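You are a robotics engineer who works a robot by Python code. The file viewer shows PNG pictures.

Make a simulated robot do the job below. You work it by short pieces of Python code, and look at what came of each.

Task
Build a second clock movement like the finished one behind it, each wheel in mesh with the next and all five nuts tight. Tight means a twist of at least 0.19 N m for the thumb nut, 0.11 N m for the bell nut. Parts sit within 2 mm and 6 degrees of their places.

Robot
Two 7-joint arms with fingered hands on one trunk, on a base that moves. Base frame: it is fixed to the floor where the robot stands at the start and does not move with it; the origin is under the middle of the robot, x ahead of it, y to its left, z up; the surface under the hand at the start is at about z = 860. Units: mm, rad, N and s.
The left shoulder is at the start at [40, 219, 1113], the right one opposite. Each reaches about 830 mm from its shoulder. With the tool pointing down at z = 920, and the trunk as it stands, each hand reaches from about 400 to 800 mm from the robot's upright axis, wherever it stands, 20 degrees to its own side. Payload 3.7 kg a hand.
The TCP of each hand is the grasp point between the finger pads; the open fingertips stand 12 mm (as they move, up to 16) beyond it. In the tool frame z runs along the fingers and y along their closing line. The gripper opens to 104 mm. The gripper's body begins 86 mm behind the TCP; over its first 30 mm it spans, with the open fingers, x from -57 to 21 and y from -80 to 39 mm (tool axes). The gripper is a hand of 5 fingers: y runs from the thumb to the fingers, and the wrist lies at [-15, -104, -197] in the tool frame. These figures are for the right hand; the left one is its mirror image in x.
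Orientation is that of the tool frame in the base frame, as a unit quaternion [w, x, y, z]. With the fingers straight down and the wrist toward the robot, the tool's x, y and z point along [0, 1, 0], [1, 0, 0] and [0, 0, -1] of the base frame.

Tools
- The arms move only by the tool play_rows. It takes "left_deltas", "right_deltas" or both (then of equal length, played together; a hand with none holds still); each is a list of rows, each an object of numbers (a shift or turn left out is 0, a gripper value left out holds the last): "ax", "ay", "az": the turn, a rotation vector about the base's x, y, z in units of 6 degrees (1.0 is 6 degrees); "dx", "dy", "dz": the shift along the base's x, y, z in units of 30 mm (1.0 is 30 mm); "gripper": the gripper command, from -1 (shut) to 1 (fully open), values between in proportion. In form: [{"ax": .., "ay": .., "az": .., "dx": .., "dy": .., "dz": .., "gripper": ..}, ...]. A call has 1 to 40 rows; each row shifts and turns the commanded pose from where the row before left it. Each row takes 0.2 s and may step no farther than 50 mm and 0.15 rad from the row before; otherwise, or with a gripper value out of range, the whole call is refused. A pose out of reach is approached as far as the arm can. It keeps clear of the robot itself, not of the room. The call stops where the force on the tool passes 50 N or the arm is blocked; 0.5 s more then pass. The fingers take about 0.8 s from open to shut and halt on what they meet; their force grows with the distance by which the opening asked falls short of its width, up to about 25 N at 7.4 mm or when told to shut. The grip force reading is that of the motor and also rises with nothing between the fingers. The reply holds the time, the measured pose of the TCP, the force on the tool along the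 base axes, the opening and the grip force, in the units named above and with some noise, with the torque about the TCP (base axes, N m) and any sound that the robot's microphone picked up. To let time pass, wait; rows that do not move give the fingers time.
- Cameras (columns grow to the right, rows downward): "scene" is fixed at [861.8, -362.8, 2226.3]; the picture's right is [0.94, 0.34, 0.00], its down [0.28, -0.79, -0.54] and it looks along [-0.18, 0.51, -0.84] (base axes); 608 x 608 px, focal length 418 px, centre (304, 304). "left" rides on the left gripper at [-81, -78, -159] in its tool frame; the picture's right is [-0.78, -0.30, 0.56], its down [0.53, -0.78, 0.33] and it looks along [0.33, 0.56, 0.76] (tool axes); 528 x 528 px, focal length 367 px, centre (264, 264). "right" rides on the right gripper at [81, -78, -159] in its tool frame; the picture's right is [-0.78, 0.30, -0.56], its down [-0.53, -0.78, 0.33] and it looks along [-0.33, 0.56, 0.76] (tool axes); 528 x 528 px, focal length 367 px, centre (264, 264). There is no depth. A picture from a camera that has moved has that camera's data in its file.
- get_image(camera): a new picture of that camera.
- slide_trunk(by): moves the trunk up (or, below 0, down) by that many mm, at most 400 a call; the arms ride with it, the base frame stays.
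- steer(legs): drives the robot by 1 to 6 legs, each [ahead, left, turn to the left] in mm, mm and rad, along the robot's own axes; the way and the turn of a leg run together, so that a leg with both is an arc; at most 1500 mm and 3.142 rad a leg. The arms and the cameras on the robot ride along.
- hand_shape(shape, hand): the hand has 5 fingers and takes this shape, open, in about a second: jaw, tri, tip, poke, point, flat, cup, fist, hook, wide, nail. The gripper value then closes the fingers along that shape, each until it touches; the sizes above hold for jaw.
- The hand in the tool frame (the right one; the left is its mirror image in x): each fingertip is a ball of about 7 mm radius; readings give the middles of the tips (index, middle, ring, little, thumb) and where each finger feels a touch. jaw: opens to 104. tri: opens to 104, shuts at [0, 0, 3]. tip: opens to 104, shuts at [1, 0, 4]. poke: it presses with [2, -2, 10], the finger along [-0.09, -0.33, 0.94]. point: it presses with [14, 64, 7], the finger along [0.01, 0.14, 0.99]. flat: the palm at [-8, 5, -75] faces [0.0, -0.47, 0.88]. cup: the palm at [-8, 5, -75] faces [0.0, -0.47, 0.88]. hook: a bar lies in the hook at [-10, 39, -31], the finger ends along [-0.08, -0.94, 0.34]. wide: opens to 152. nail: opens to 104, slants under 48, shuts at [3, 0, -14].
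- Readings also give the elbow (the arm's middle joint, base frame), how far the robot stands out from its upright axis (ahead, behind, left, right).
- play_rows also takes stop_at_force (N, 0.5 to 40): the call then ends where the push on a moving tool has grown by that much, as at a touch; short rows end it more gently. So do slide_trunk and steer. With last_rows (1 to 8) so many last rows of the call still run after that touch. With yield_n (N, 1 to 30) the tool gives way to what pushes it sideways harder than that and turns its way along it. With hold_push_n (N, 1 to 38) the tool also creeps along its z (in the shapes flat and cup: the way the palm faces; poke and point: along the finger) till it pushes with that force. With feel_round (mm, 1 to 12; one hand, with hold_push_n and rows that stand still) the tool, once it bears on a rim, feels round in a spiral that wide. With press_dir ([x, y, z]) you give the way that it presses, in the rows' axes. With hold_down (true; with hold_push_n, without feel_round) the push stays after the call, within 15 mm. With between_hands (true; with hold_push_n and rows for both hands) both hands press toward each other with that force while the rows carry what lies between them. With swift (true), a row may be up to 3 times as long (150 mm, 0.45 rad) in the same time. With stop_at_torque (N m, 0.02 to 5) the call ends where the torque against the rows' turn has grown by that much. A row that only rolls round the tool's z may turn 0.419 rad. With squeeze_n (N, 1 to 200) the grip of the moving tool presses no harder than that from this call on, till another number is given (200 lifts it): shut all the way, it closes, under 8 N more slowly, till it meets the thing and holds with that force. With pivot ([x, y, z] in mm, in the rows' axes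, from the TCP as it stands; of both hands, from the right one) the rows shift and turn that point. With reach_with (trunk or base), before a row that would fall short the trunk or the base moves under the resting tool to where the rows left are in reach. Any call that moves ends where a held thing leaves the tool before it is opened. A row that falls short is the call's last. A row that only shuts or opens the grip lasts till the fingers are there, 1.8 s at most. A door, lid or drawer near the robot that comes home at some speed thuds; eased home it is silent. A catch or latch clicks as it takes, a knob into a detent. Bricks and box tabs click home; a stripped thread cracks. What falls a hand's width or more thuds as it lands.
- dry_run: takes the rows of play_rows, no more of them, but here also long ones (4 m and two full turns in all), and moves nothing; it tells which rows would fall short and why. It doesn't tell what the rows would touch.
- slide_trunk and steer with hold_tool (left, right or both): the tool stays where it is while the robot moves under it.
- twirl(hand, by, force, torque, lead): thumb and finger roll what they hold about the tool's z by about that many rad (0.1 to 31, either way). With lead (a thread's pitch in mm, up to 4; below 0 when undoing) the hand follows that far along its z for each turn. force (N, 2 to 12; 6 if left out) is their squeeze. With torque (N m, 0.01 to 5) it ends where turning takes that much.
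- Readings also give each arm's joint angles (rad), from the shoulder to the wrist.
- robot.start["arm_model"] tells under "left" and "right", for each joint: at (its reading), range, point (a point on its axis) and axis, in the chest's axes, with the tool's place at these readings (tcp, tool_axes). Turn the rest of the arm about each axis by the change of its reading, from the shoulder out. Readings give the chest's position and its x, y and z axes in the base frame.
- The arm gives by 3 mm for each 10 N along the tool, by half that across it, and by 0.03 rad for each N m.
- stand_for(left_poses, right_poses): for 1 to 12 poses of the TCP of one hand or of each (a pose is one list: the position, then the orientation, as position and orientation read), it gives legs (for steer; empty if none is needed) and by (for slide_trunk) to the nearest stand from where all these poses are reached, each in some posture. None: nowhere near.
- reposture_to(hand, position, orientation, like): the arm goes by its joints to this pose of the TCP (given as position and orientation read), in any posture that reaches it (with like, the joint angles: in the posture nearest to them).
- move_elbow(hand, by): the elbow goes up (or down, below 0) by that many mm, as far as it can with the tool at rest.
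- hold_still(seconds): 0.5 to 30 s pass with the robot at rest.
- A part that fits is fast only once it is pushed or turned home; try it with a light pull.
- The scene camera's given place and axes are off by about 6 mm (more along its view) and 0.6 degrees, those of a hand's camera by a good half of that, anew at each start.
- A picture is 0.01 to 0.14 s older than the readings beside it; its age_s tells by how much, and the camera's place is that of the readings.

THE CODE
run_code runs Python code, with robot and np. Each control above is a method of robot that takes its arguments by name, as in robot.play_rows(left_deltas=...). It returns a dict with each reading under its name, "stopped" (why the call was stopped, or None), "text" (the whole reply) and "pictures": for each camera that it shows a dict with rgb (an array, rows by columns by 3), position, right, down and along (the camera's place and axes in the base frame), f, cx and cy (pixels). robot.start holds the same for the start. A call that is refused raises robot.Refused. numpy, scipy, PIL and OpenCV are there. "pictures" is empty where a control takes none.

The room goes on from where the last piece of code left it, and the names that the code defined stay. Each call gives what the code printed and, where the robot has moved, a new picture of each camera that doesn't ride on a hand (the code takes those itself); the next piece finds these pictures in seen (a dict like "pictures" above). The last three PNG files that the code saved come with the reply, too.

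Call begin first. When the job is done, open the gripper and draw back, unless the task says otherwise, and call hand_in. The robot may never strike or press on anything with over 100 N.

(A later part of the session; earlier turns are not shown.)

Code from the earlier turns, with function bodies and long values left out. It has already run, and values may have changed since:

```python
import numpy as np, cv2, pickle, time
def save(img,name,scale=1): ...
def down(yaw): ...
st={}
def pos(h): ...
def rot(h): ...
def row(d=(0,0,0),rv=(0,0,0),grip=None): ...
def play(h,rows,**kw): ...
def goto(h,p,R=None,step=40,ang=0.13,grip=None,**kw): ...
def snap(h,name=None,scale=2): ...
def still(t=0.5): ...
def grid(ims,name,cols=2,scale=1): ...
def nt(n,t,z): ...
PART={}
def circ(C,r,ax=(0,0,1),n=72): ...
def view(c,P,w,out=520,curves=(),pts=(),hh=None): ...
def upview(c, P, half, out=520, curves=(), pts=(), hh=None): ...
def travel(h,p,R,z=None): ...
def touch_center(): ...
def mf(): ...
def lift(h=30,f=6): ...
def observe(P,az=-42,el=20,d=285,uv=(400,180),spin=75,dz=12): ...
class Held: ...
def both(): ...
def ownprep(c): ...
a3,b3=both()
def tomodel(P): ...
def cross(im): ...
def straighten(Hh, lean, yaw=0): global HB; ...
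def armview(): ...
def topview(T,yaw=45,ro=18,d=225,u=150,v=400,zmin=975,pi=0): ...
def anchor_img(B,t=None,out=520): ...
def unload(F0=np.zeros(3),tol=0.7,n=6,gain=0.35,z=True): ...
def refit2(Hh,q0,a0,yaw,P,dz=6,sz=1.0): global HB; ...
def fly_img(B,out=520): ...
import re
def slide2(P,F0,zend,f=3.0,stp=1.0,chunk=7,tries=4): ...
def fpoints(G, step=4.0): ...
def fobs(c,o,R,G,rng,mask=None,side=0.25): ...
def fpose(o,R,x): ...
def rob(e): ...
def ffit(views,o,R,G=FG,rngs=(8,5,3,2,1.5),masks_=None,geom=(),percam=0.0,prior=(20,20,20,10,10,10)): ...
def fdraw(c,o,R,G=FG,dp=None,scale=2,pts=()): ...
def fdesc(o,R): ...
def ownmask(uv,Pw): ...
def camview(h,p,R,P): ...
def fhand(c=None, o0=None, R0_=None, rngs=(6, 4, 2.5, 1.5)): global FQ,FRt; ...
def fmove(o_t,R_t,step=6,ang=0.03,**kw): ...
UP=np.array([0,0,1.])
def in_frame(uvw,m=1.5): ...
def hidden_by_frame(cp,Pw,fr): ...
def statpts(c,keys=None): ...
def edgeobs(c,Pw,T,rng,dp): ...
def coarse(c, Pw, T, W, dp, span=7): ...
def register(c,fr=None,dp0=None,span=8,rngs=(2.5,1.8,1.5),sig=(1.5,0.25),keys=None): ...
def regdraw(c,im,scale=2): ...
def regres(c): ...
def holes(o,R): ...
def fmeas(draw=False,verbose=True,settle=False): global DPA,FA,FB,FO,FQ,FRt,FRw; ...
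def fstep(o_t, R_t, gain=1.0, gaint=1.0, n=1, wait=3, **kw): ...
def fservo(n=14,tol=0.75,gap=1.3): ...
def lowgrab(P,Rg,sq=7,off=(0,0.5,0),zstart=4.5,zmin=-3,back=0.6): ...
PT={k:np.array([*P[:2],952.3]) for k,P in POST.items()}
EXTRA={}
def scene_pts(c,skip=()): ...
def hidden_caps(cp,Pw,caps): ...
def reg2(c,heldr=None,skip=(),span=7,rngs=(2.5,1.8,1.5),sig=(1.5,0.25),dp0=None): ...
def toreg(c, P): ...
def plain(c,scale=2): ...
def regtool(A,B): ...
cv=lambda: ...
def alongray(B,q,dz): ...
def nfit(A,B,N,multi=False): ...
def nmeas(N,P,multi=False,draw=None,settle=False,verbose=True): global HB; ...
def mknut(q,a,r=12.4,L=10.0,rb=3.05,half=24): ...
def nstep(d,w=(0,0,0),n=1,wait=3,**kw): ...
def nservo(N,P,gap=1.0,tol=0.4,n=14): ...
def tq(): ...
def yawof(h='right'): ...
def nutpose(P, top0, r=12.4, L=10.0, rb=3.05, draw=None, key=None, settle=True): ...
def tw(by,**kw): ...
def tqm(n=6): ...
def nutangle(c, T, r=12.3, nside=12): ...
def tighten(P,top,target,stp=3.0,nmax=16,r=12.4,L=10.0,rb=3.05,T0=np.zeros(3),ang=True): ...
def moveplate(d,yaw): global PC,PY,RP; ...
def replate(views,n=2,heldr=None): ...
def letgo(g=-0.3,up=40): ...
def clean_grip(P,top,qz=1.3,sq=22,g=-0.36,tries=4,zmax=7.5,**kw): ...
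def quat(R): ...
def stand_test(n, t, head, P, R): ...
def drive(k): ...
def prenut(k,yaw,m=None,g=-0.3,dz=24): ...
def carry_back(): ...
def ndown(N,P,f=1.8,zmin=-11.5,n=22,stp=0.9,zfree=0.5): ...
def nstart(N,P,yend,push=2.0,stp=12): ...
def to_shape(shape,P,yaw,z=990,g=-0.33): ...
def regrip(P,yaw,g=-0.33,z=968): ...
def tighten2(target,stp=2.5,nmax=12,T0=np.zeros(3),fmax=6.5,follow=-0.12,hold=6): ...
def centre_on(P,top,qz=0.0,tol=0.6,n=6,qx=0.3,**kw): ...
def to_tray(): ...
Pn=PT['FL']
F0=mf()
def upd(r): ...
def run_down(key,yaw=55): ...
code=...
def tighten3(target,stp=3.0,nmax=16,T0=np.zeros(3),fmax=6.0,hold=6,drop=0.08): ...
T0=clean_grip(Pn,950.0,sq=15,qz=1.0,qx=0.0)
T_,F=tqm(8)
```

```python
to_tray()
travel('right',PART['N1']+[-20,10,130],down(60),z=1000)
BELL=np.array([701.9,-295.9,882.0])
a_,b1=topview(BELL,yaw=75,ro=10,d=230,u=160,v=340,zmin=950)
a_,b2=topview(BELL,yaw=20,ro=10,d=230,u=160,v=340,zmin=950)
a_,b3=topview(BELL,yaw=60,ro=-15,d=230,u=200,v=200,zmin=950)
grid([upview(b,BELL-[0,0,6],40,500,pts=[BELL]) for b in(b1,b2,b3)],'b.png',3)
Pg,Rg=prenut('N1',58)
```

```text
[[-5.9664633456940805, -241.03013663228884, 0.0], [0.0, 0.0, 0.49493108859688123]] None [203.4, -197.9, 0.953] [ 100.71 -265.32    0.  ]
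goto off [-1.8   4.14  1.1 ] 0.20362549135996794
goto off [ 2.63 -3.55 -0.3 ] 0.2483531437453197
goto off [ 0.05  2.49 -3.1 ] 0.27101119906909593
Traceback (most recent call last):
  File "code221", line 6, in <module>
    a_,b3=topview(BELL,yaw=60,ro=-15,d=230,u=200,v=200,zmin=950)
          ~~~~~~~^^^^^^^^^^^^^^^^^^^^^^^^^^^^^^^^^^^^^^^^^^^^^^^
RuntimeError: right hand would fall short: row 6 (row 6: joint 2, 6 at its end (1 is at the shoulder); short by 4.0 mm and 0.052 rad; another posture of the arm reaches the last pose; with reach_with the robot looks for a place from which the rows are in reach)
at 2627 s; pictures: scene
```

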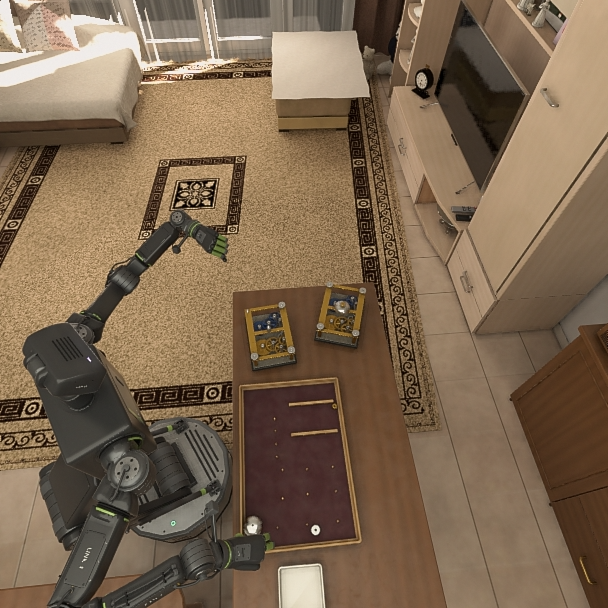

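```python
print(st['right_elbow'],st['right_joint angles'])
grid([upview(b,BELL-[0,0,6],40,600,pts=[BELL]) for b in(b1,b2)],'b.png',2)
Pg,Rg=prenut('N1',58); print(st['right_elbow'],st['right_joint angles'])
```

```text
[435.1, -602.5, 1141.0] [1.503, 2.485, -1.477, 2.389, 1.419, -0.941, 0.639]
goto off [ 2.5   1.34 -1.1 ] 0.4955390921872488
top [ 874.35 -245.31  876.5 ] lean deg [-0.07  0.01]
[-0.75 -1.07 -0.  ]
[617.1, -524.8, 1126.2] [1.48, 1.857, -1.562, 1.724, 1.723, -0.864, -0.25]
at 2635 s; pictures: scene, b.png, a.png
```

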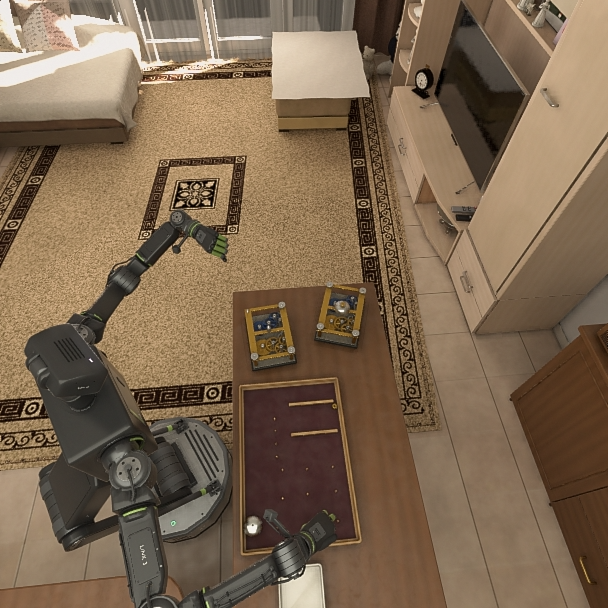

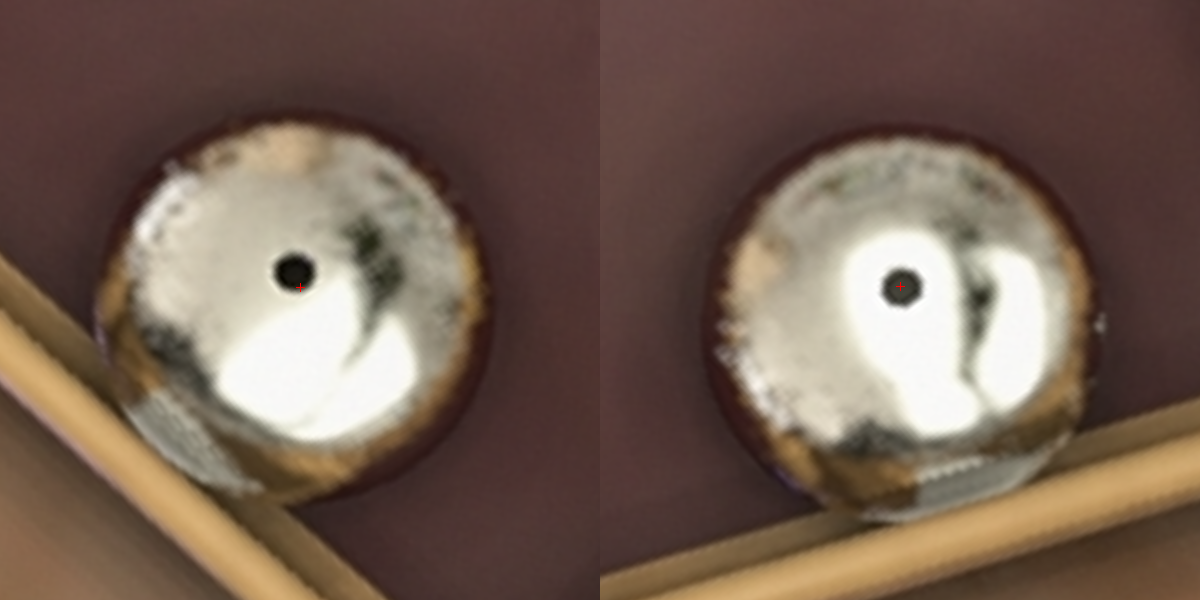

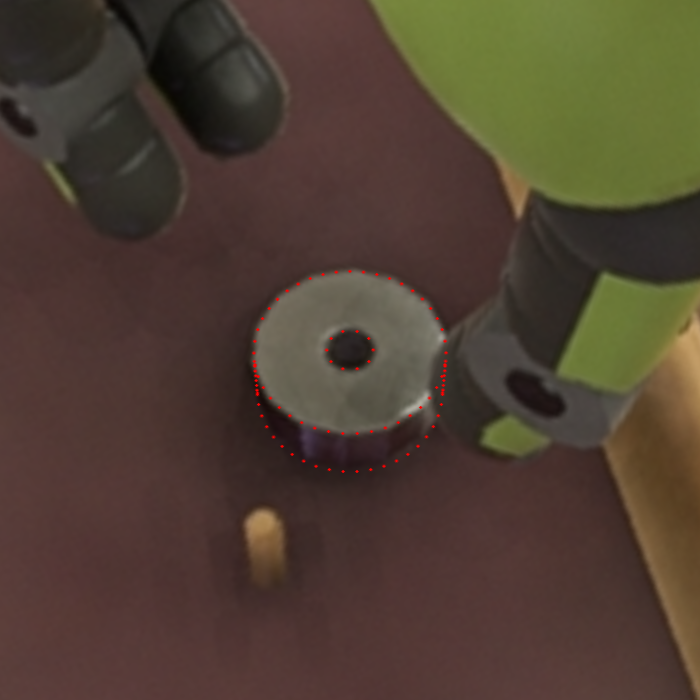

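```python
c=lowgrab(Pg+[-0.15,-0.2,0],Rg,sq=7,zstart=3.0); c2=snap('right')
assert all(t is not None for t in [st['right_touch'][j] for j in(0,1,4)]); lift(30)
c3=snap('right'); grid([view(c,Pg,55,450),view(c2,Pg,55,450),view(c3,pos('right'),55,450)],'a.png',3)
assert st['right_finger_gap']>12
carry_back()
Pn=PT['NL']; observe(Pn,az=-45,el=10,d=290,dz=8,spin=75)
travel('right',Pn+[0,0,45],down(75),z=1035); A_,B_=both()
print(reg2(B_,([0,0,4],[0,0,8],15)),regres(B_)); print(reg2(A_,([0,0,4],[0,0,8],15)),regres(A_))
save(regdraw(B_,plain(B_)),'b.png')
grid([upview(c,Pn-[0,0,7],16,480,pts=[Pn,Pn-[0,0,14.7]],curves=[circ(Pn-[0,0,0.9],2.95,UP),circ(Pn-[0,0,14.7],2.95,UP)]) for c in(A_,B_)],'c.png')
```

```text
[ 0.89 -0.3   2.2 ] [-0.36  0.   -0.21] [True, True, False, False, True]
[0.89 0.2  1.1 ] [-0.1   0.18 -0.07] [True, True, False, False, True]
[0.89 0.7  2.2 ] [-0.11 -0.42 -0.18] [True, False, False, False, False]
[0.79 0.2  0.  ] [-0.43  0.03  1.11] [True, False, False, False, True]
gap 18.1 gf 7.3 [[5.0, 10.2, 3.9], [-6.2, 9.5, 4.1], None, None, [-0.3, -15.2, 3.5]] [[9.3, 13.9, 4.5], [-9.0, 14.3, 4.5], [-25.9, -6.8, -57.3], [-35.5, -8.7, -63.1], [0.0, -19.9, 3.5]] [ 0.29 -1.1  -0.5 ] [0.2  0.29 0.22]
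lifted [ 873.9 -245.5  905.4] [ 0.39  0.32 -0.52] [[6.7, 10.0, 3.8], [-4.9, 10.0, 3.9], None, None, [0.1, -13.9, 3.0]] gf 7.0
goto off [-1.45 -1.99  4.2 ] 0.09833293516571075
[[6.5, 10.6, 3.9], [-6.0, 10.1, 4.1], None, None, [-0.5, -12.9, 3.0]] [1.648, 1.066, -1.269, 1.899, 1.473, -1.325, 0.41]
[[0.0, 0.0, -0.502], [1.7831817537489851, 240.91106297310867, 0.0]] None [103.4, 9.4, 0.44] [ 97.68 -35.18   0.  ]
[[5.6, 9.9, 5.1], [-7.2, 8.9, 3.3], None, None, [-1.2, -12.8, 3.3]] 15.4
observer [ 562.  256. 1021.] minz 982 posts 131 axis 103 every row is in reach
goto off [-2.98  0.54  1.02] 0.558914766355101
goto off [-3.12  2.8  -0.1 ] 0.7275626255908265
[-0.4   0.36  0.5   0.02 -0.06  0.14] {'fr': [-0.26, 0.54], 'NL': [-0.98, -0.61], 'FR': [0.02, 0.0], 'sFR': [0.09, -0.37], 'sNL': [0.31, 0.49]}
[-0.66 -0.25 -0.34 -0.13  0.01 -0.03] {'fr': [0.25, 0.39], 'NL': [0.21, -0.48], 'FR': [0.07, -0.43], 'NR': [-0.72, 0.66], 'FL': [0.52, -0.1], 'sFR': [0.06, 0.06], 'sFL': [0.45, 0.35], 'sNL': [0.25, -0.22], 'sNR': [0.4, 0.24]}
at 2665 s; pictures: scene, a.png, b.png, c.png
```

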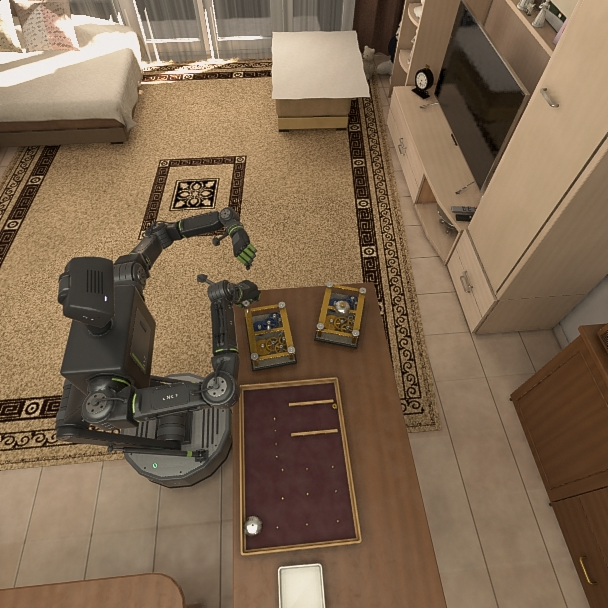

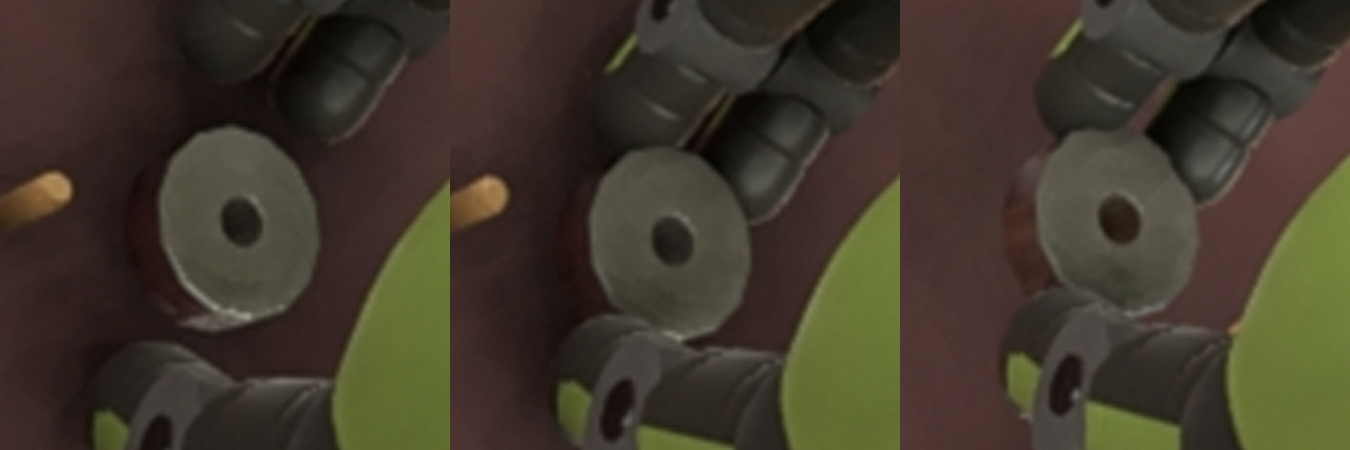

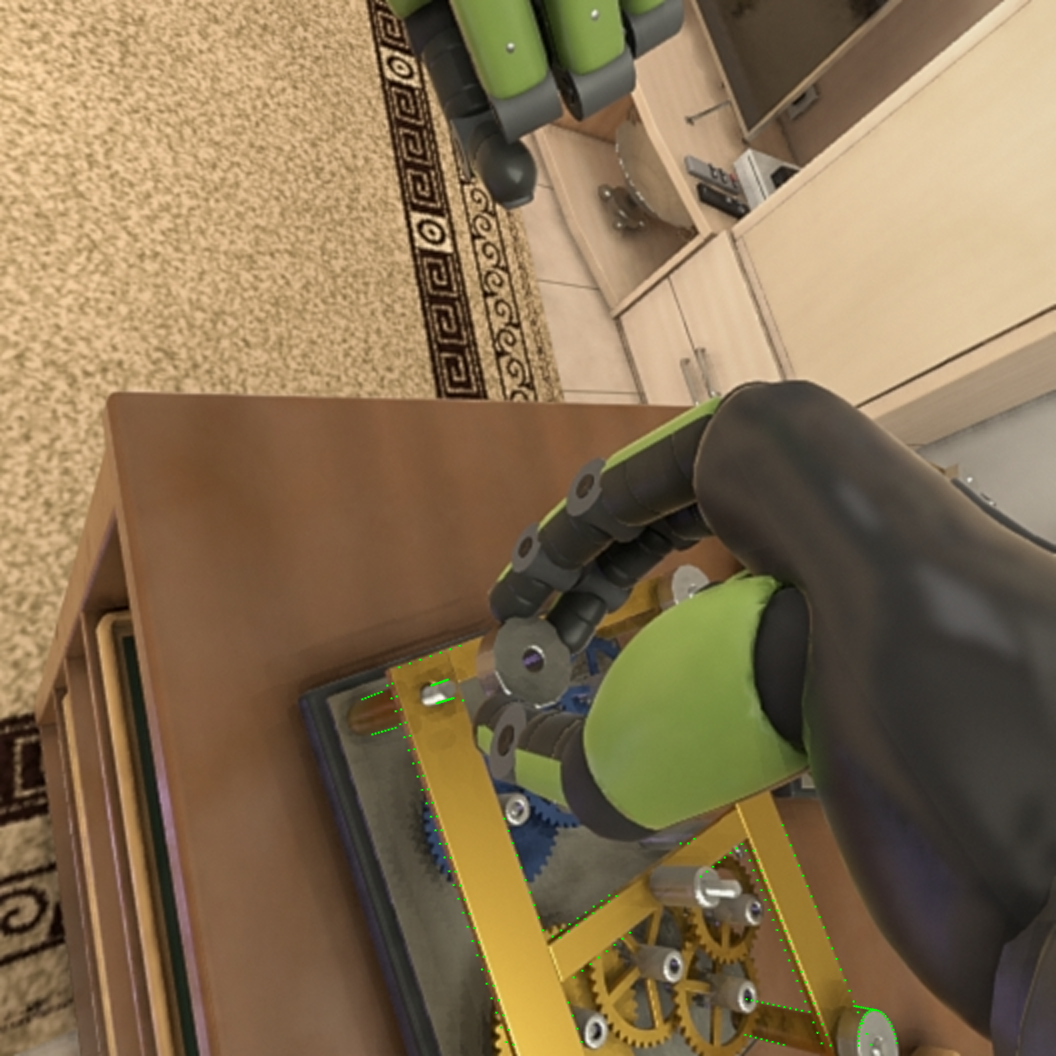

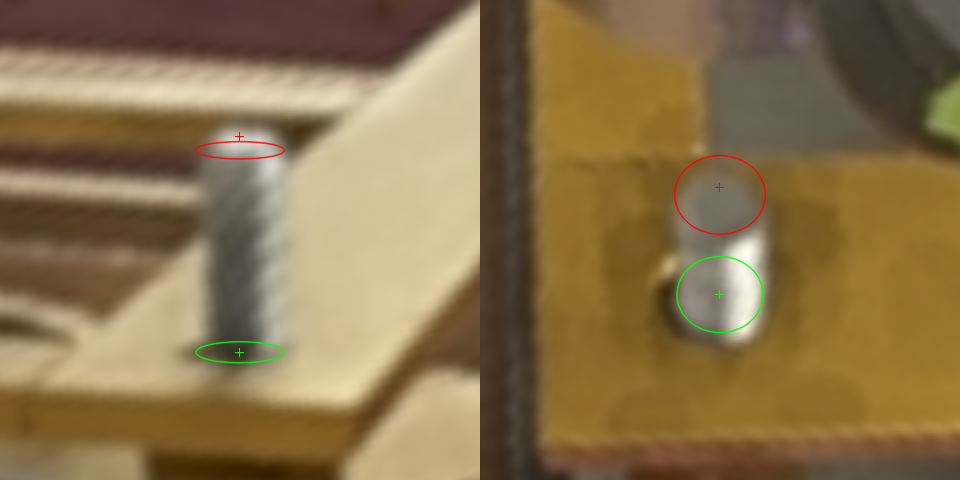

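```python
PT['NL']=PT['NL']+[-0.25,-0.6,0]; Pn=PT['NL']
goto('right',Pn+[0,0,24],down(75),step=8); still(); F0=mf()
Nn=mknut([*touch_center(),0.8],[0,0,-1]); e,ax=nmeas(Nn,Pn,True,'b.png')
if nservo(Nn,Pn,gap=2.8,tol=0.45):
    e=ndown(Nn,Pn)
    if e[2]<-7: nstart(Nn,Pn,30)
_=nmeas(Nn,Pn,draw='a.png')
```

```text
1.262 [-1.15  0.02  0.96] [2.97 0.66]
1.251 [-1.21  0.06  1.14] [3.09 1.51]
1.245 [-1.24  0.09  1.22] [3.15 1.69]
1.246 [-1.27  0.08  1.25] [3.1 1.8]
foot [ 2.21 -2.11 12.22] lean [-2.73  1.7 ] q [-1.15  0.02  0.96] F [0. 0. 0.] dp [ 0.4 -0.3  0.5]
foot [ 2.36 -2.32 12.02] lean [-3.13  3.11] q [-1.23  0.1   1.18] F [0. 0. 0.] dp [ 0.4 -0.3  0.5]
foot [ 1.37 -1.28  5.61] lean [-0.92  1.12] q [-1.14 -0.04  0.9 ] F [-0.05 -0.21  0.09] dp [ 0.2 -0.8  1.2]
foot [-0.26 -0.35  3.48] lean [ 1.6  -0.67] q [-1.3  -0.22  1.26] F [ 0.04 -0.33  0.  ] dp [ 0.5 -0.8  1.1]
foot [ 0.14 -0.54  3.22] lean [ 1.58 -0.55] q [-1.37 -0.14  1.4 ] F [ 0.23  0.07 -0.09] dp [ 0.8 -0.9  1.1]
foot [0.68 0.43 1.2 ] lean [ 1.18 -0.72] q [-1.06 -0.16  1.54] F [ 0.08 -0.44  0.34] dp [-0.1 -1.8  1. ]
foot [ 0.3  -0.04 -0.35] lean [ 1.34 -0.8 ] q [-1.11 -0.06  1.81] F [ 0.05 -0.04 -0.29] dp [-0.6 -1.9  0.2]
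foot [ 0.1   0.13 -1.47] lean [ 0.48 -1.32] q [-1.07 -0.16  1.68] F [ 0.13 -0.45  0.13] dp [-0.1 -1.3  0.5]
foot [ 0.57  0.03 -1.89] lean [ 0.47 -1.56] q [-1.09 -0.09  1.66] F [ 0.4   0.18 -0.16] dp [-0.2 -1.3  0.4]
foot [ 0.09 -0.09 -3.32] lean [ 1.44 -0.54] q [-1.3   0.    1.43] F [ 0.21 -0.13  0.02] dp [ 1.2 -1.5  1.3]
foot [ 0.73 -0.38 -3.65] lean [ 1.27 -0.55] q [-1.32  0.05  1.47] F [ 0.19 -0.03 -0.33] dp [-1.1 -1.4  0.4]
foot [ 0.54 -0.98 -3.91] lean [ 1.24 -0.56] q [-1.16 -0.07  1.26] F [ 0.28 -0.04 -0.03] dp [-0.3 -0.5  0.9]
foot [ 0.4  -0.92 -5.17] lean [ 2.63 -0.28] q [-1.02  0.01  1.27] F [-0.77  0.27  0.27] dp [-0.7 -1.2  0.5]
foot [ 0.3  -0.91 -6.69] lean [ 1.89 -0.26] q [-1.23  0.1   1.34] F [-0.26 -0.32  0.24] dp [ 0.7 -1.1  1.7]
foot [ 0.06 -0.58 -7.26] lean [ 0.73 -0.99] q [-0.7   0.27  1.52] F [-0.21  0.42 -0.03] dp [ 0.7 -0.9  1.7]
foot [ 0.11 -0.51 -7.68] lean [2.73 0.8 ] q [-1.35  0.32  1.5 ] F [-0.56  0.04  0.07] dp [-0.  -0.7  0.9]
foot [ 0.23 -0.78 -8.53] lean [-0.31  3.5 ] q [-0.7  -0.11  1.2 ] F [-0.07 -0.27  0.  ] dp [-0.4 -1.4  0.8]
foot [ 0.26 -0.7  -8.47] lean [-1.3  4.5] q [-1.04  0.43  1.21] F [ 1.04 -0.46  1.67] dp [ 0.  -0.4  0.8]
foot [ 0.2  -0.72 -8.75] lean [-0.82  4.32] q [-1.19  0.72  0.59] F [1.08 0.17 3.03] dp [-0.1 -1.1  0.9]
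yaw 63.9 [-0.04  0.01  0.02] foot [ 0.32 -0.17 -8.67] lean [-1.14  3.27] q [-0.88  0.68  0.23] F [-0.23 -0.01  3.74] dp [ 0.9 -1.5  0.7]
yaw 52.5 [-0.05  0.02  0.01] foot [-0.26 -0.6  -8.2 ] lean [-1.44  3.16] q [-0.35 -0.5   0.07] F [-1.51 -2.19  1.52] dp [ 0.3 -0.1  1.2]
yaw 41.2 [-0.01  0.   -0.02] foot [ 0.88  0.09 -8.26] lean [-3.57  1.45] q [-0.15  0.29  0.08] F [ 0.74 -0.4  -0.93] dp [ 0.3 -1.5 -0.6]
yaw 29.9 [0.04 0.   0.03] foot [ 0.35  0.07 -8.1 ] lean [-3.69  2.13] q [-0.22  0.09 -0.51] F [-0.34 -0.46  0.22] dp [ 0.7 -1.3  0.8]
foot [ 0.27  0.11 -7.98] lean [-3.66  2.14] q [-0.17  0.05 -0.63] F [-0.34 -0.46  0.22] dp [ 0.6 -1.2  0.8]
at 2690 s; pictures: scene, b.png, a.png
```

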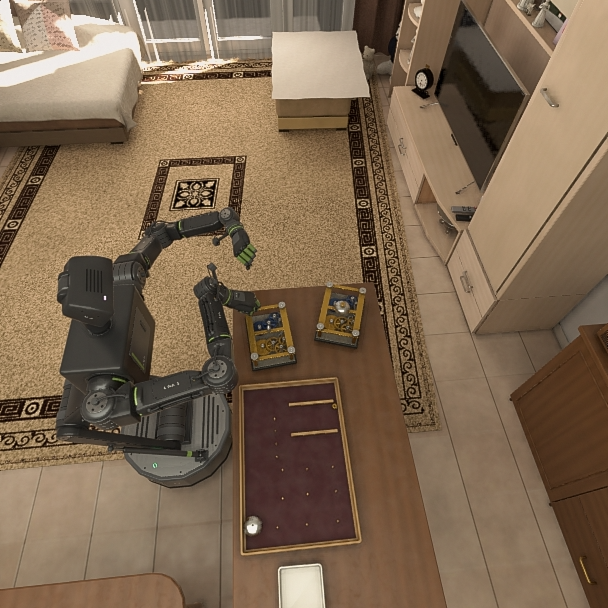

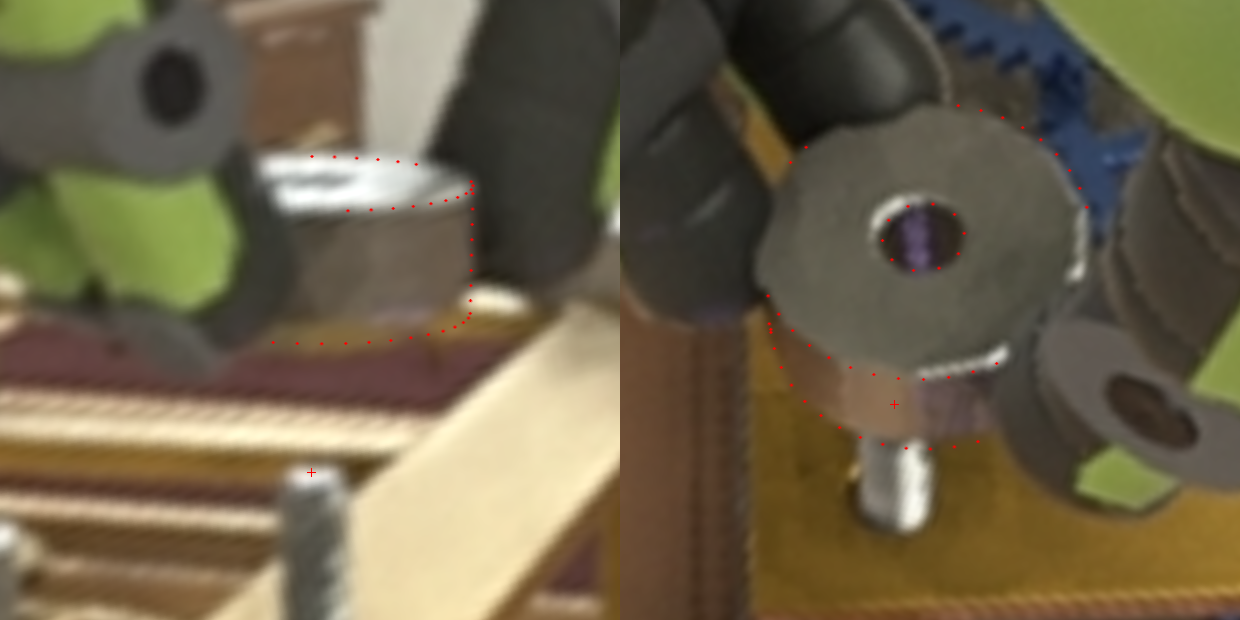

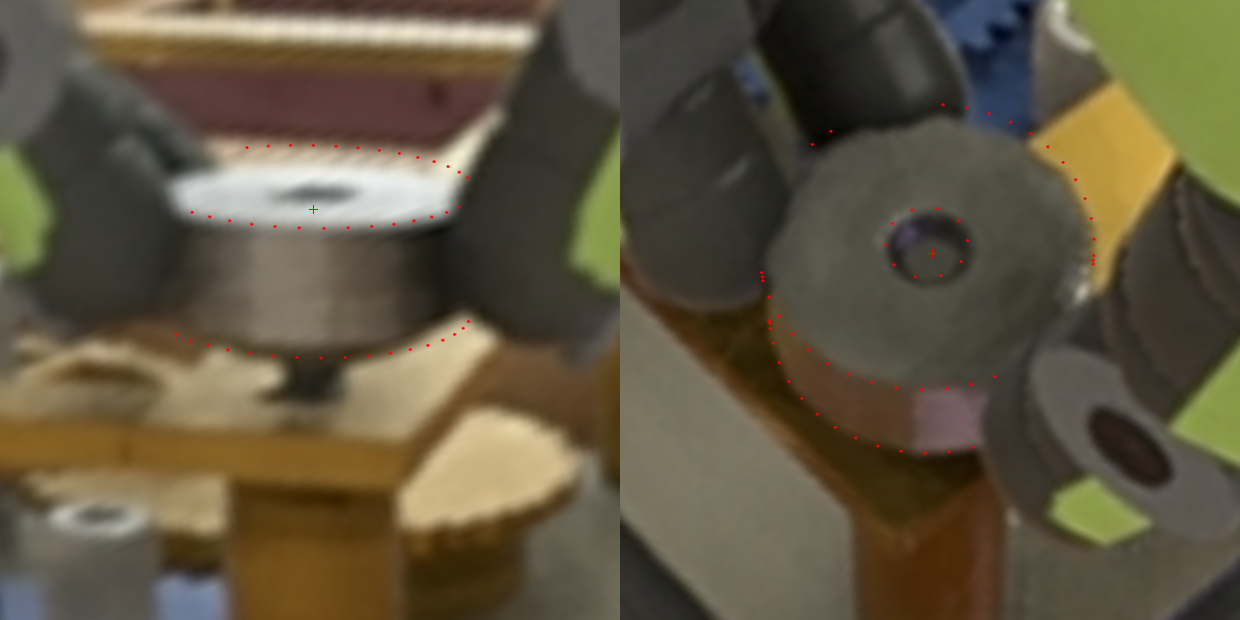

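```python
run_down('NL',55)
```

```text
load [-0.34 -0.46  0.22]
nut top [  0.43  -0.41 954.15] score 1.26 in tool [-0.63 -0.86 17.42] dp [ 0.6 -0.3  0.3]
nut top [  0.33  -0.11 954.23] score 1.26 in tool [-0.97  1.11  0.77] dp [ 0.5 -0.2  0.1]
nut top [  0.3   -0.2  954.08] score 1.26 in tool [-0.36  0.27  0.39] dp [ 0.6 -0.8  0.8]
{'stopped': None, 'time': 2738.0, 'fingers rolled': 12.514, 'strokes': 17} moved [-0.6 -1.  -2.1] yaw 54.8 t 36
['fingers rolled: 12.514', 'strokes: 17']
nut top [  0.53  -0.28 951.31] score 1.18 in tool [-0.04  0.38  0.23] dp [ 0.5 -1.3  0.6]
nut top [  0.37  -0.22 951.17] score 1.19 in tool [-0.08 -0.26  1.  ] dp [ 1.  -0.9  1.5]
{'stopped': 'it turns too hard, or the strokes slip, at about 0.22 N m', 'time': 2779.3, 'fingers rolled': 7.261, 'strokes': 10} moved [17.8  7.5 -0.1] yaw 74.6 t 40
['fingers rolled: 7.261', 'strokes: 10', 'stopped: it turns too hard, or the strokes slip, at about 0.22 N m']
nut top [ -0.17  -0.03 950.35] score 1.13 in tool [ 15.63 -10.88   0.01] dp [0.1 0.3 0.7]
[-0.14 -0.57  6.41]
at 2780 s; pictures: scene, a.png
```

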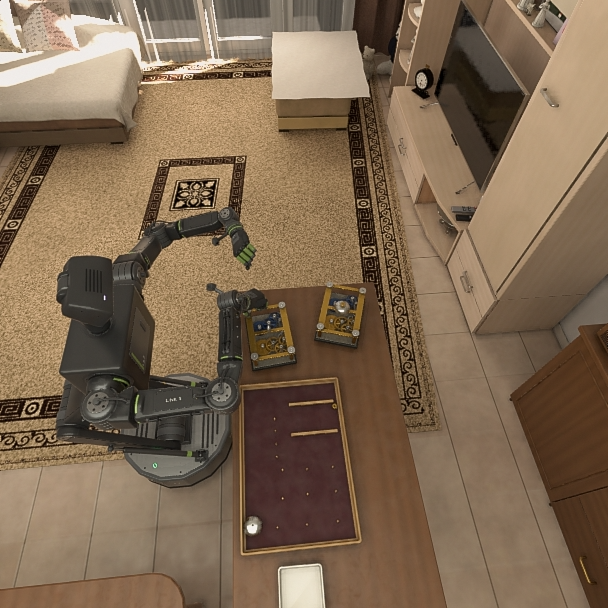

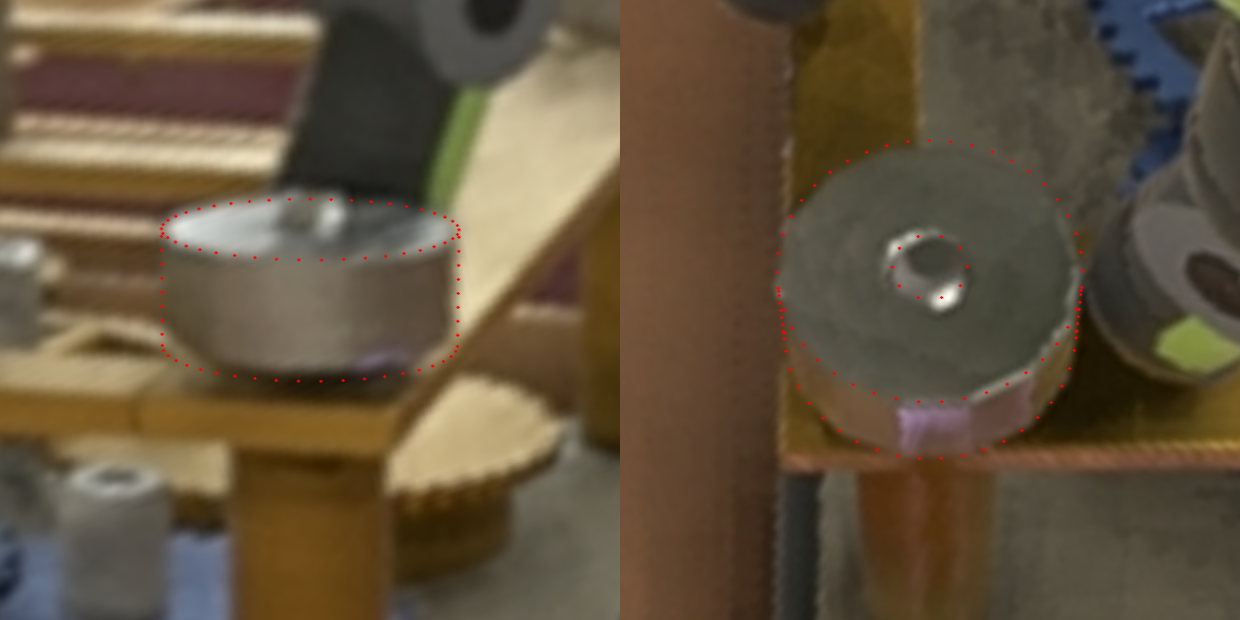

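```python
play('right',[row([0,0,3])]*8); print(mf())
to_shape('tri',Pn,72,g=-0.36)
T0=clean_grip(Pn,950.1,sq=15,qz=1.0,qx=0.0)
if T0 is not None: print(tighten3(0.25,T0=T0*0.5,nmax=20,drop=0.09))
```

```text
[-0.14 -0.57  6.41]
nut top [  0.02   0.17 950.37] score 1.16 in tool [-0.7   0.06 20.36] dp [ 0.6 -0.3 -0.1]
nut top [ -0.82  -0.27 950.88] score 1.22 in tool [-0.18 -0.77 -0.31] dp [ 0.  -1.   0.5]
nut top [  0.12   0.1  950.2 ] score 1.18 in tool [-0.4   1.58  1.18] dp [-0.5 -1.2  0.3]
nut top [ -0.07   0.05 950.18] score 1.21 in tool [ 0.27 -0.01  0.39] dp [-0.  -1.3  0.3]
gf 14.7 [[7.0, 10.1, 4.1], [-6.3, 9.6, 2.7], None, None, [-0.2, -12.9, 2.8]] [-0.19 -0.3   0.09] zero [ 0.   -0.03  0.01]
yaw 69.0 Tz 0.013 Ftool [-0.48 -2.28 -0.41] gf 15.1 [[8.8, 13.8, 4.6], [-9.6, 14.2, 2.8], [-0.9, -18.2, 2.8]]
yaw 66.2 Tz 0.053 Ftool [ 0.   -2.4  -0.82] gf 14.9 [[8.8, 13.8, 4.6], [-8.9, 14.1, 3.9], [-0.9, -18.2, 2.8]]
yaw 63.4 Tz 0.100 Ftool [-0.94 -1.36 -0.01] gf 15.0 [[9.0, 12.7, 3.7], [-10.1, 13.0, 5.0], [-1.4, -18.3, 3.5]]
yaw 60.3 Tz 0.163 Ftool [-2.13 -2.66 -0.34] gf 15.3 [[9.0, 12.7, 2.3], [-10.1, 13.0, 5.0], [-1.1, -18.2, 2.0]]
yaw 57.5 Tz 0.137 Ftool [ 0.12 -2.49  0.02] gf 15.3 [[9.0, 12.7, 2.3], [-10.2, 13.9, 4.2], [3.2, -18.0, 1.9]]
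yaw 54.4 Tz 0.120 Ftool [ 2.52 -2.26 -0.4 ] gf 15.1 [[9.0, 12.7, 2.3], [-10.2, 13.9, 4.2], [1.4, -18.0, 1.9]]
yaw 51.5 Tz 0.077 Ftool [ 2.94 -2.51 -0.13] gf 15.3 [[9.0, 12.7, 2.3], [-10.2, 13.9, 4.2], [-0.4, -18.0, 1.5]]
yaw 48.5 Tz 0.123 Ftool [ 4.98 -1.42  0.17] gf 14.7 [[9.0, 12.7, 2.3], [-10.2, 15.6, 3.3], [-1.6, -17.1, 1.3]]
yaw 45.5 Tz 0.190 Ftool [ 4.98 -1.21  0.09] gf 15.1 [[8.4, 13.4, 3.9], [-9.4, 15.5, 4.1], [-1.1, -16.2, 1.7]]
yaw 42.5 Tz 0.207 Ftool [ 5.06 -0.74  0.1 ] gf 14.8 [[8.6, 13.2, 4.0], [-9.4, 15.5, 4.1], [-0.9, -18.5, 3.6]]
yaw 39.3 Tz 0.190 Ftool [ 3.75 -1.89 -0.18] gf 14.7 [[7.9, 13.2, 4.0], [-7.7, 14.8, 3.9], [-0.9, -18.5, 3.6]]
yaw 36.4 Tz 0.190 Ftool [ 0.72 -1.21 -0.04] gf 15.0 [[8.3, 13.1, 4.2], [-9.0, 14.2, 4.0], [-0.5, -17.9, 2.8]]
yaw 33.5 Tz 0.193 Ftool [-0.78 -1.6  -0.44] gf 15.1 [[8.3, 13.1, 4.2], [-9.0, 14.2, 4.0], [-0.5, -17.9, 2.8]]
yaw 30.5 Tz 0.150 Ftool [ 4.04 -1.22  0.06] gf 15.2 [[8.0, 13.3, 4.4], [-10.3, 15.2, 4.8], [2.0, -16.7, 3.4]]
yaw 27.2 Tz 0.067 Ftool [ 4.34 -1.74  0.31] gf 15.6 [[9.3, 13.2, 4.0], [-10.3, 15.2, 4.8], [0.4, -17.0, 2.1]]
slip or side force
False
at 2823 s; pictures: scene
```

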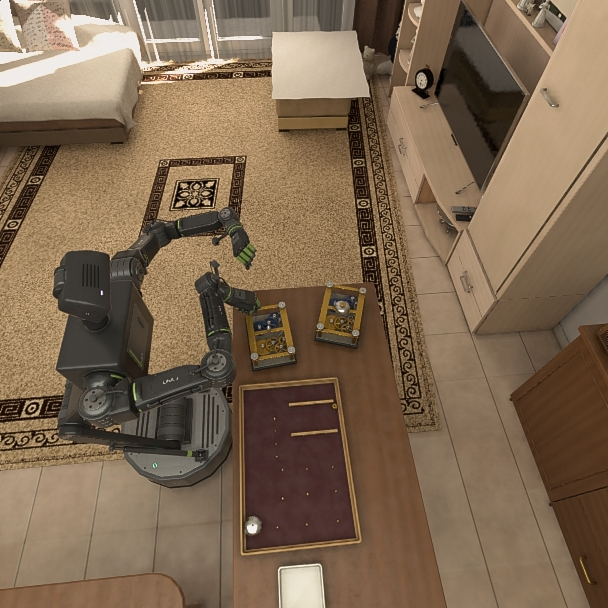

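```python
def tighten4(P,yaw,target=0.25,sq=(15,19),top=950.1,qz=0.9,load=0.09,nmax=12,stp=3.0,**kw):
    regrip(P,yaw,z=top+18); T0=clean_grip(P,top,sq=sq[0],qz=qz,qx=0.0,**kw)
    if T0 is None: return None
    for i in range(5):
        play('right',[row([0,0,0],[0,0,np.radians(-stp)])]+[row()]*2); tz=(tqm(3)[0]-T0*.5)[2]; print('load yaw %.1f %.3f'%(yawof(),tz))
        if tz>load: break
    play('right',[row(),row()],squeeze_n=sq[1])
    return tighten3(target,T0=T0*0.5,nmax=nmax,drop=0.1,stp=stp,fmax=6.5)
print(tighten4(Pn,70))
```

```text
nut top [ -0.09   0.06 950.38] score 1.17 in tool [ 0.04  0.98 19.51] dp [ 0.3 -0.5  0.3]
nut top [ -0.17   0.13 950.3 ] score 1.19 in tool [-0.25 -0.83  1.45] dp [-0.9 -0.8 -0.6]
nut top [  0.15   0.02 950.28] score 1.21 in tool [-0.16  1.21  1.83] dp [ 0.9 -0.7  0.8]
nut top [  0.33  -0.22 950.14] score 1.21 in tool [0.87 0.97 1.18] dp [-0.6 -0.4  0.8]
nut top [  0.14  -0.08 950.24] score 1.24 in tool [0.1  0.44 1.58] dp [-0.5 -0.2  0.2]
gf 10.7 [[7.0, 10.1, 4.6], [-5.5, 8.9, 4.1], None, None, [-0.2, -12.9, 3.1]] [-0.15  0.45  0.04] zero [-0.    0.01 -0.01]
load yaw 66.8 0.015
load yaw 63.9 0.065
load yaw 61.3 0.098
yaw 58.1 Tz 0.155 Ftool [-1.28  0.52 -0.81] gf 18.9 [[9.1, 12.7, 3.0], [-7.6, 12.9, 3.5], [-2.0, -17.9, 2.3]]
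yaw 55.3 Tz 0.215 Ftool [-0.3   1.83 -1.01] gf 19.5 [[8.7, 13.9, 3.5], [-7.4, 14.0, 4.4], [-1.4, -17.2, 2.4]]
yaw 52.2 Tz 0.235 Ftool [ 0.1   2.41 -0.59] gf 19.2 [[9.0, 14.7, 3.8], [-7.4, 14.0, 4.4], [0.3, -17.7, 2.2]]
yaw 49.3 Tz 0.252 Ftool [-2.6   1.72 -0.92] gf 18.8 [[8.4, 14.0, 2.2], [-7.4, 14.0, 4.4], [0.3, -17.7, 2.2]]
  held Tz 0.278 [ 2.58 -0.53  0.7 ] [[6.8, 10.1, 3.0], [-5.0, 9.8, 3.9], None, None, [1.1, -12.6, 1.7]]
True
at 2853 s; pictures: scene
```

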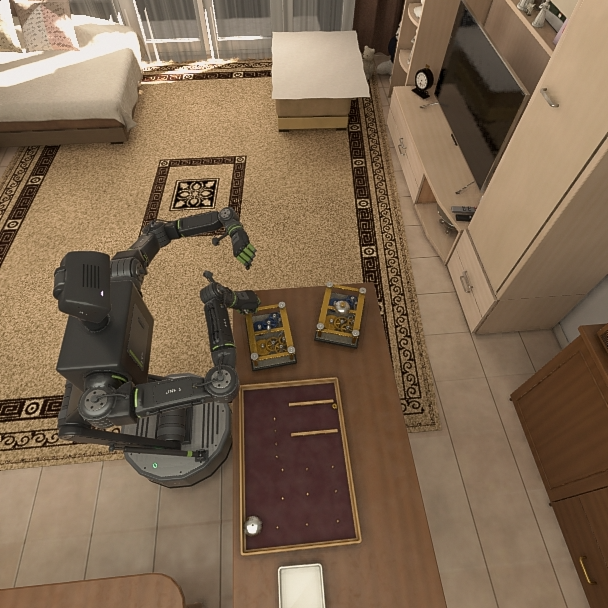

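```python
letgo(); EXTRA['NL']=(np.array([*(PT['NL'][:2]),950.1]),[(12.3,0,10,'tl')])
def retest(key,yaw=70,target=0.25):
    P=PT[key]; goto('right',pos('right')*[1,1,0]+[0,0,1010],step=15); goto('right',nt(560,-120,1015),down(yaw),step=25,ang=0.1)
    observe(P,az=-45,el=10,d=300,dz=8,spin=75)
    travel('right',[P[0],P[1],975],down(yaw),z=1010); ex=EXTRA[key]; EXTRA[key]=(ex[0],[(1,0,1,'l')])
    r=tighten4(P,yaw,target); letgo(); EXTRA[key]=ex; return r
print(retest('FL'))
```

```text
observer [ 683.  279. 1023.] minz 983 posts 139 axis 113 every row is in reach
goto off [ 0.93 -1.3   3.8 ] 0.3704254701566724
nut top [  0.63  -0.57 949.92] score 1.15 in tool [-0.78  0.63 20.35] dp [-0.6 -0.9 -0.1]
nut top [  0.58  -0.62 949.8 ] score 1.18 in tool [ 0.56  0.01 -0.39] dp [ 0.6 -0.7 -0.1]
nut top [  0.52  -0.64 949.94] score 1.18 in tool [ 0.65 -0.32  0.52] dp [ 1.1 -0.8 -0.3]
nut top [  0.82  -0.6  949.76] score 1.21 in tool [-0.7   0.31  1.76] dp [-1.6 -2.5  0.2]
nut top [  0.81  -0.5  949.7 ] score 1.23 in tool [-0.24  0.48  1.35] dp [-1.6 -2.5  0.2]
gf 10.8 [[6.1, 10.8, 4.6], [-7.0, 9.8, 4.6], None, None, [-0.3, -13.0, 2.6]] [0.46 0.62 0.14] zero [0. 0. 0.]
load yaw 67.2 0.037
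load yaw 64.3 0.110
yaw 61.3 Tz 0.133 Ftool [ 0.41 -2.65  0.58] gf 19.1 [[9.2, 13.6, 3.6], [-9.5, 13.4, 3.5], [-1.1, -18.0, 2.4]]
yaw 58.3 Tz 0.177 Ftool [ 1.34 -1.38  0.04] gf 19.4 [[9.2, 13.6, 3.6], [-7.5, 13.2, 3.9], [0.2, -17.7, 3.1]]
yaw 55.7 Tz 0.187 Ftool [-0.53 -0.6   0.03] gf 19.2 [[9.2, 13.6, 3.6], [-7.5, 13.2, 3.9], [-0.1, -17.9, 1.7]]
yaw 52.4 Tz 0.217 Ftool [ 0.4  -0.73  0.1 ] gf 19.1 [[10.6, 13.3, 4.0], [-10.8, 10.6, 3.5], [0.6, -17.4, 1.9]]
yaw 49.1 Tz 0.173 Ftool [-1.85 -1.17  0.1 ] gf 18.6 [[8.6, 13.6, 4.8], [-10.3, 11.8, 2.7], [-0.1, -18.2, 2.3]]
yaw 46.5 Tz 0.153 Ftool [-2.03 -0.    0.37] gf 18.8 [[8.6, 13.6, 4.8], [-10.7, 12.4, 3.6], [-0.5, -18.1, 2.2]]
yaw 43.5 Tz 0.180 Ftool [-0.36 -0.11 -0.23] gf 18.8 [[8.6, 13.6, 4.8], [-10.7, 12.4, 3.6], [-2.5, -18.1, 1.9]]
yaw 40.5 Tz 0.217 Ftool [ 0.5   0.07 -1.17] gf 19.2 [[7.6, 14.0, 3.9], [-9.3, 11.4, 3.9], [-1.3, -18.5, 1.6]]
yaw 37.4 Tz 0.240 Ftool [-2.4  -1.21 -0.85] gf 18.8 [[7.6, 14.0, 3.9], [-9.3, 11.4, 3.9], [-1.3, -18.5, 1.6]]
yaw 34.7 Tz 0.273 Ftool [-3.74 -3.57 -1.55] gf 18.6 [[7.6, 14.0, 3.9], [-9.3, 11.4, 3.9], [-1.3, -18.5, 1.6]]
  held Tz 0.268 [-0.87 -5.87  1.55] [[6.5, 10.0, 4.7], [-5.8, 8.4, 3.8], None, None, [0.1, -14.0, 2.9]]
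True
at 2907 s; pictures: scene
```

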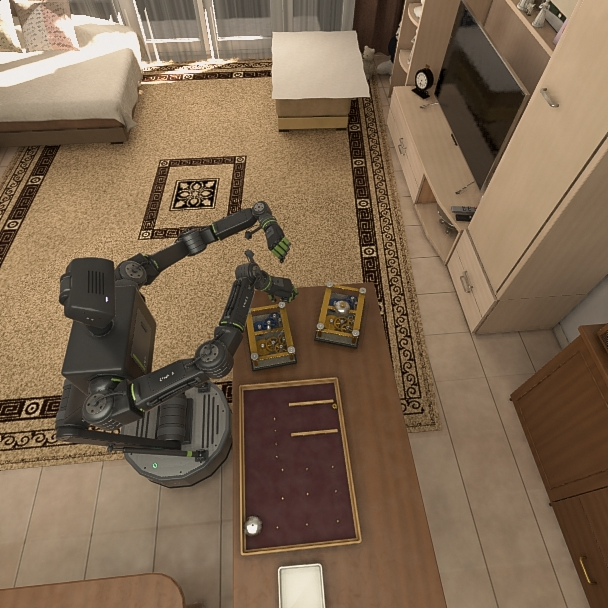

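```python
print(retest('NR'))
```

```text
observer [ 578.   81. 1023.] minz 983 posts 55 axis 113 every row is in reach
nut top [  0.15  -0.19 949.81] score 1.13 in tool [-1.    0.64 19.83] dp [ 0.9 -0.4  0. ]
nut top [  0.11  -0.03 949.68] score 1.14 in tool [-0.63 -0.21  1.23] dp [ 0.5  1.4 -0.8]
nut top [  0.25  -0.03 949.63] score 1.13 in tool [-0.51  0.33  1.19] dp [ 0.5  1.3 -0.8]
gf 12.7 [[6.7, 9.9, 3.2], [-6.7, 10.4, 4.2], None, None, [-0.3, -12.4, 3.6]] [-0.44 -0.51  0.02] zero [-0.01 -0.    0.01]
load yaw 67.0 0.014
load yaw 64.3 0.048
load yaw 61.3 0.114
yaw 58.4 Tz 0.174 Ftool [ 0.94 -3.24  0.67] gf 19.0 [[9.3, 11.9, 4.1], [-10.2, 12.0, 2.8], [-0.5, -14.9, 2.8]]
yaw 55.8 Tz 0.231 Ftool [ 0.85 -2.07 -0.57] gf 18.8 [[8.9, 11.6, 3.1], [-9.6, 10.9, 3.7], [-1.1, -15.6, 2.5]]
yaw 51.8 Tz -0.022 Ftool [-1.8  -5.2   0.42] gf 18.7 [[8.7, 10.4, 3.4], [-9.7, 9.1, 2.6], [8.5, -11.4, 2.7]]
slip or side force
False
at 2943 s; pictures: scene
```

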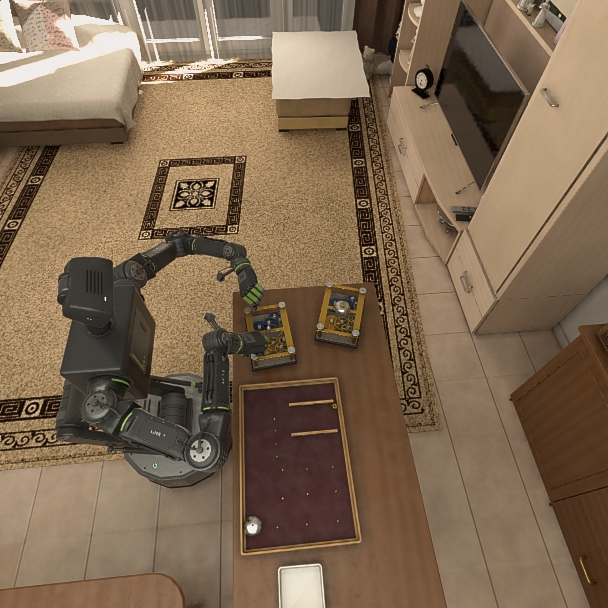

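```python
Pn=PT['NR']; ex=EXTRA['NR']; EXTRA['NR']=(ex[0],[(1,0,1,'l')])
play('right',[row(grip=-0.33),row()]); goto('right',[Pn[0],Pn[1],975],down(57),step=8,ang=0.1)
print(tighten4(Pn,57,0.24,sq=(15,17.5),top=949.8,qz=0.7)); letgo(); EXTRA['NR']=ex
```

```text
nut top [  0.3   -0.3  949.73] score 1.12 in tool [-1.63 -0.37 18.42] dp [ 0.2 -0.5 -1.2]
nut top [  0.15  -0.2  949.73] score 1.10 in tool [-0.59  0.42  2.02] dp [-0.7  0.4 -0.4]
nut top [  0.19  -0.22 949.67] score 1.09 in tool [0.36 0.1  1.54] dp [ 0.3  0.2 -0.1]
nut top [  0.27  -0.2  949.65] score 1.11 in tool [-0.29  1.35  0.28] dp [-0.3 -0.   0.8]
nut top [  0.11  -0.24 949.74] score 1.07 in tool [-0.14 -0.4  -0.04] dp [0.4 1.2 1.6]
nut top [  0.07  -0.16 949.74] score 1.10 in tool [0.44 0.61 1.21] dp [ 0.1 -0.6  0.9]
gf 15.4 [[5.8, 11.1, 4.0], [-6.3, 10.4, 3.7], None, None, [-0.8, -12.0, 2.8]] [-1.17 -0.9   0.19] zero [-0.01  0.    0.  ]
load yaw 54.4 0.048
load yaw 51.5 0.075
load yaw 48.3 0.125
yaw 45.3 Tz 0.165 Ftool [ 0.1  -1.79 -1.63] gf 17.2 [[9.1, 13.9, 4.0], [-8.8, 14.4, 3.4], [-1.2, -16.8, 3.1]]
yaw 42.5 Tz 0.175 Ftool [-2.25 -2.52 -1.4 ] gf 17.8 [[9.1, 13.9, 4.0], [-8.8, 14.4, 3.4], [-1.2, -16.8, 3.1]]
yaw 39.4 Tz 0.235 Ftool [-0.97 -1.71 -1.2 ] gf 17.6 [[9.1, 13.9, 4.0], [-9.0, 13.7, 3.4], [-0.9, -17.4, 2.9]]
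yaw 36.7 Tz 0.275 Ftool [ 0.61 -1.38 -0.79] gf 17.5 [[7.6, 14.3, 4.8], [-8.4, 14.8, 4.0], [-0.9, -17.4, 2.9]]
  held Tz 0.278 [-2.28  0.03  1.02] [[6.2, 9.7, 4.1], [-6.1, 11.1, 4.2], None, None, [-0.1, -11.9, 3.0]]
True
at 2977 s; pictures: scene
```

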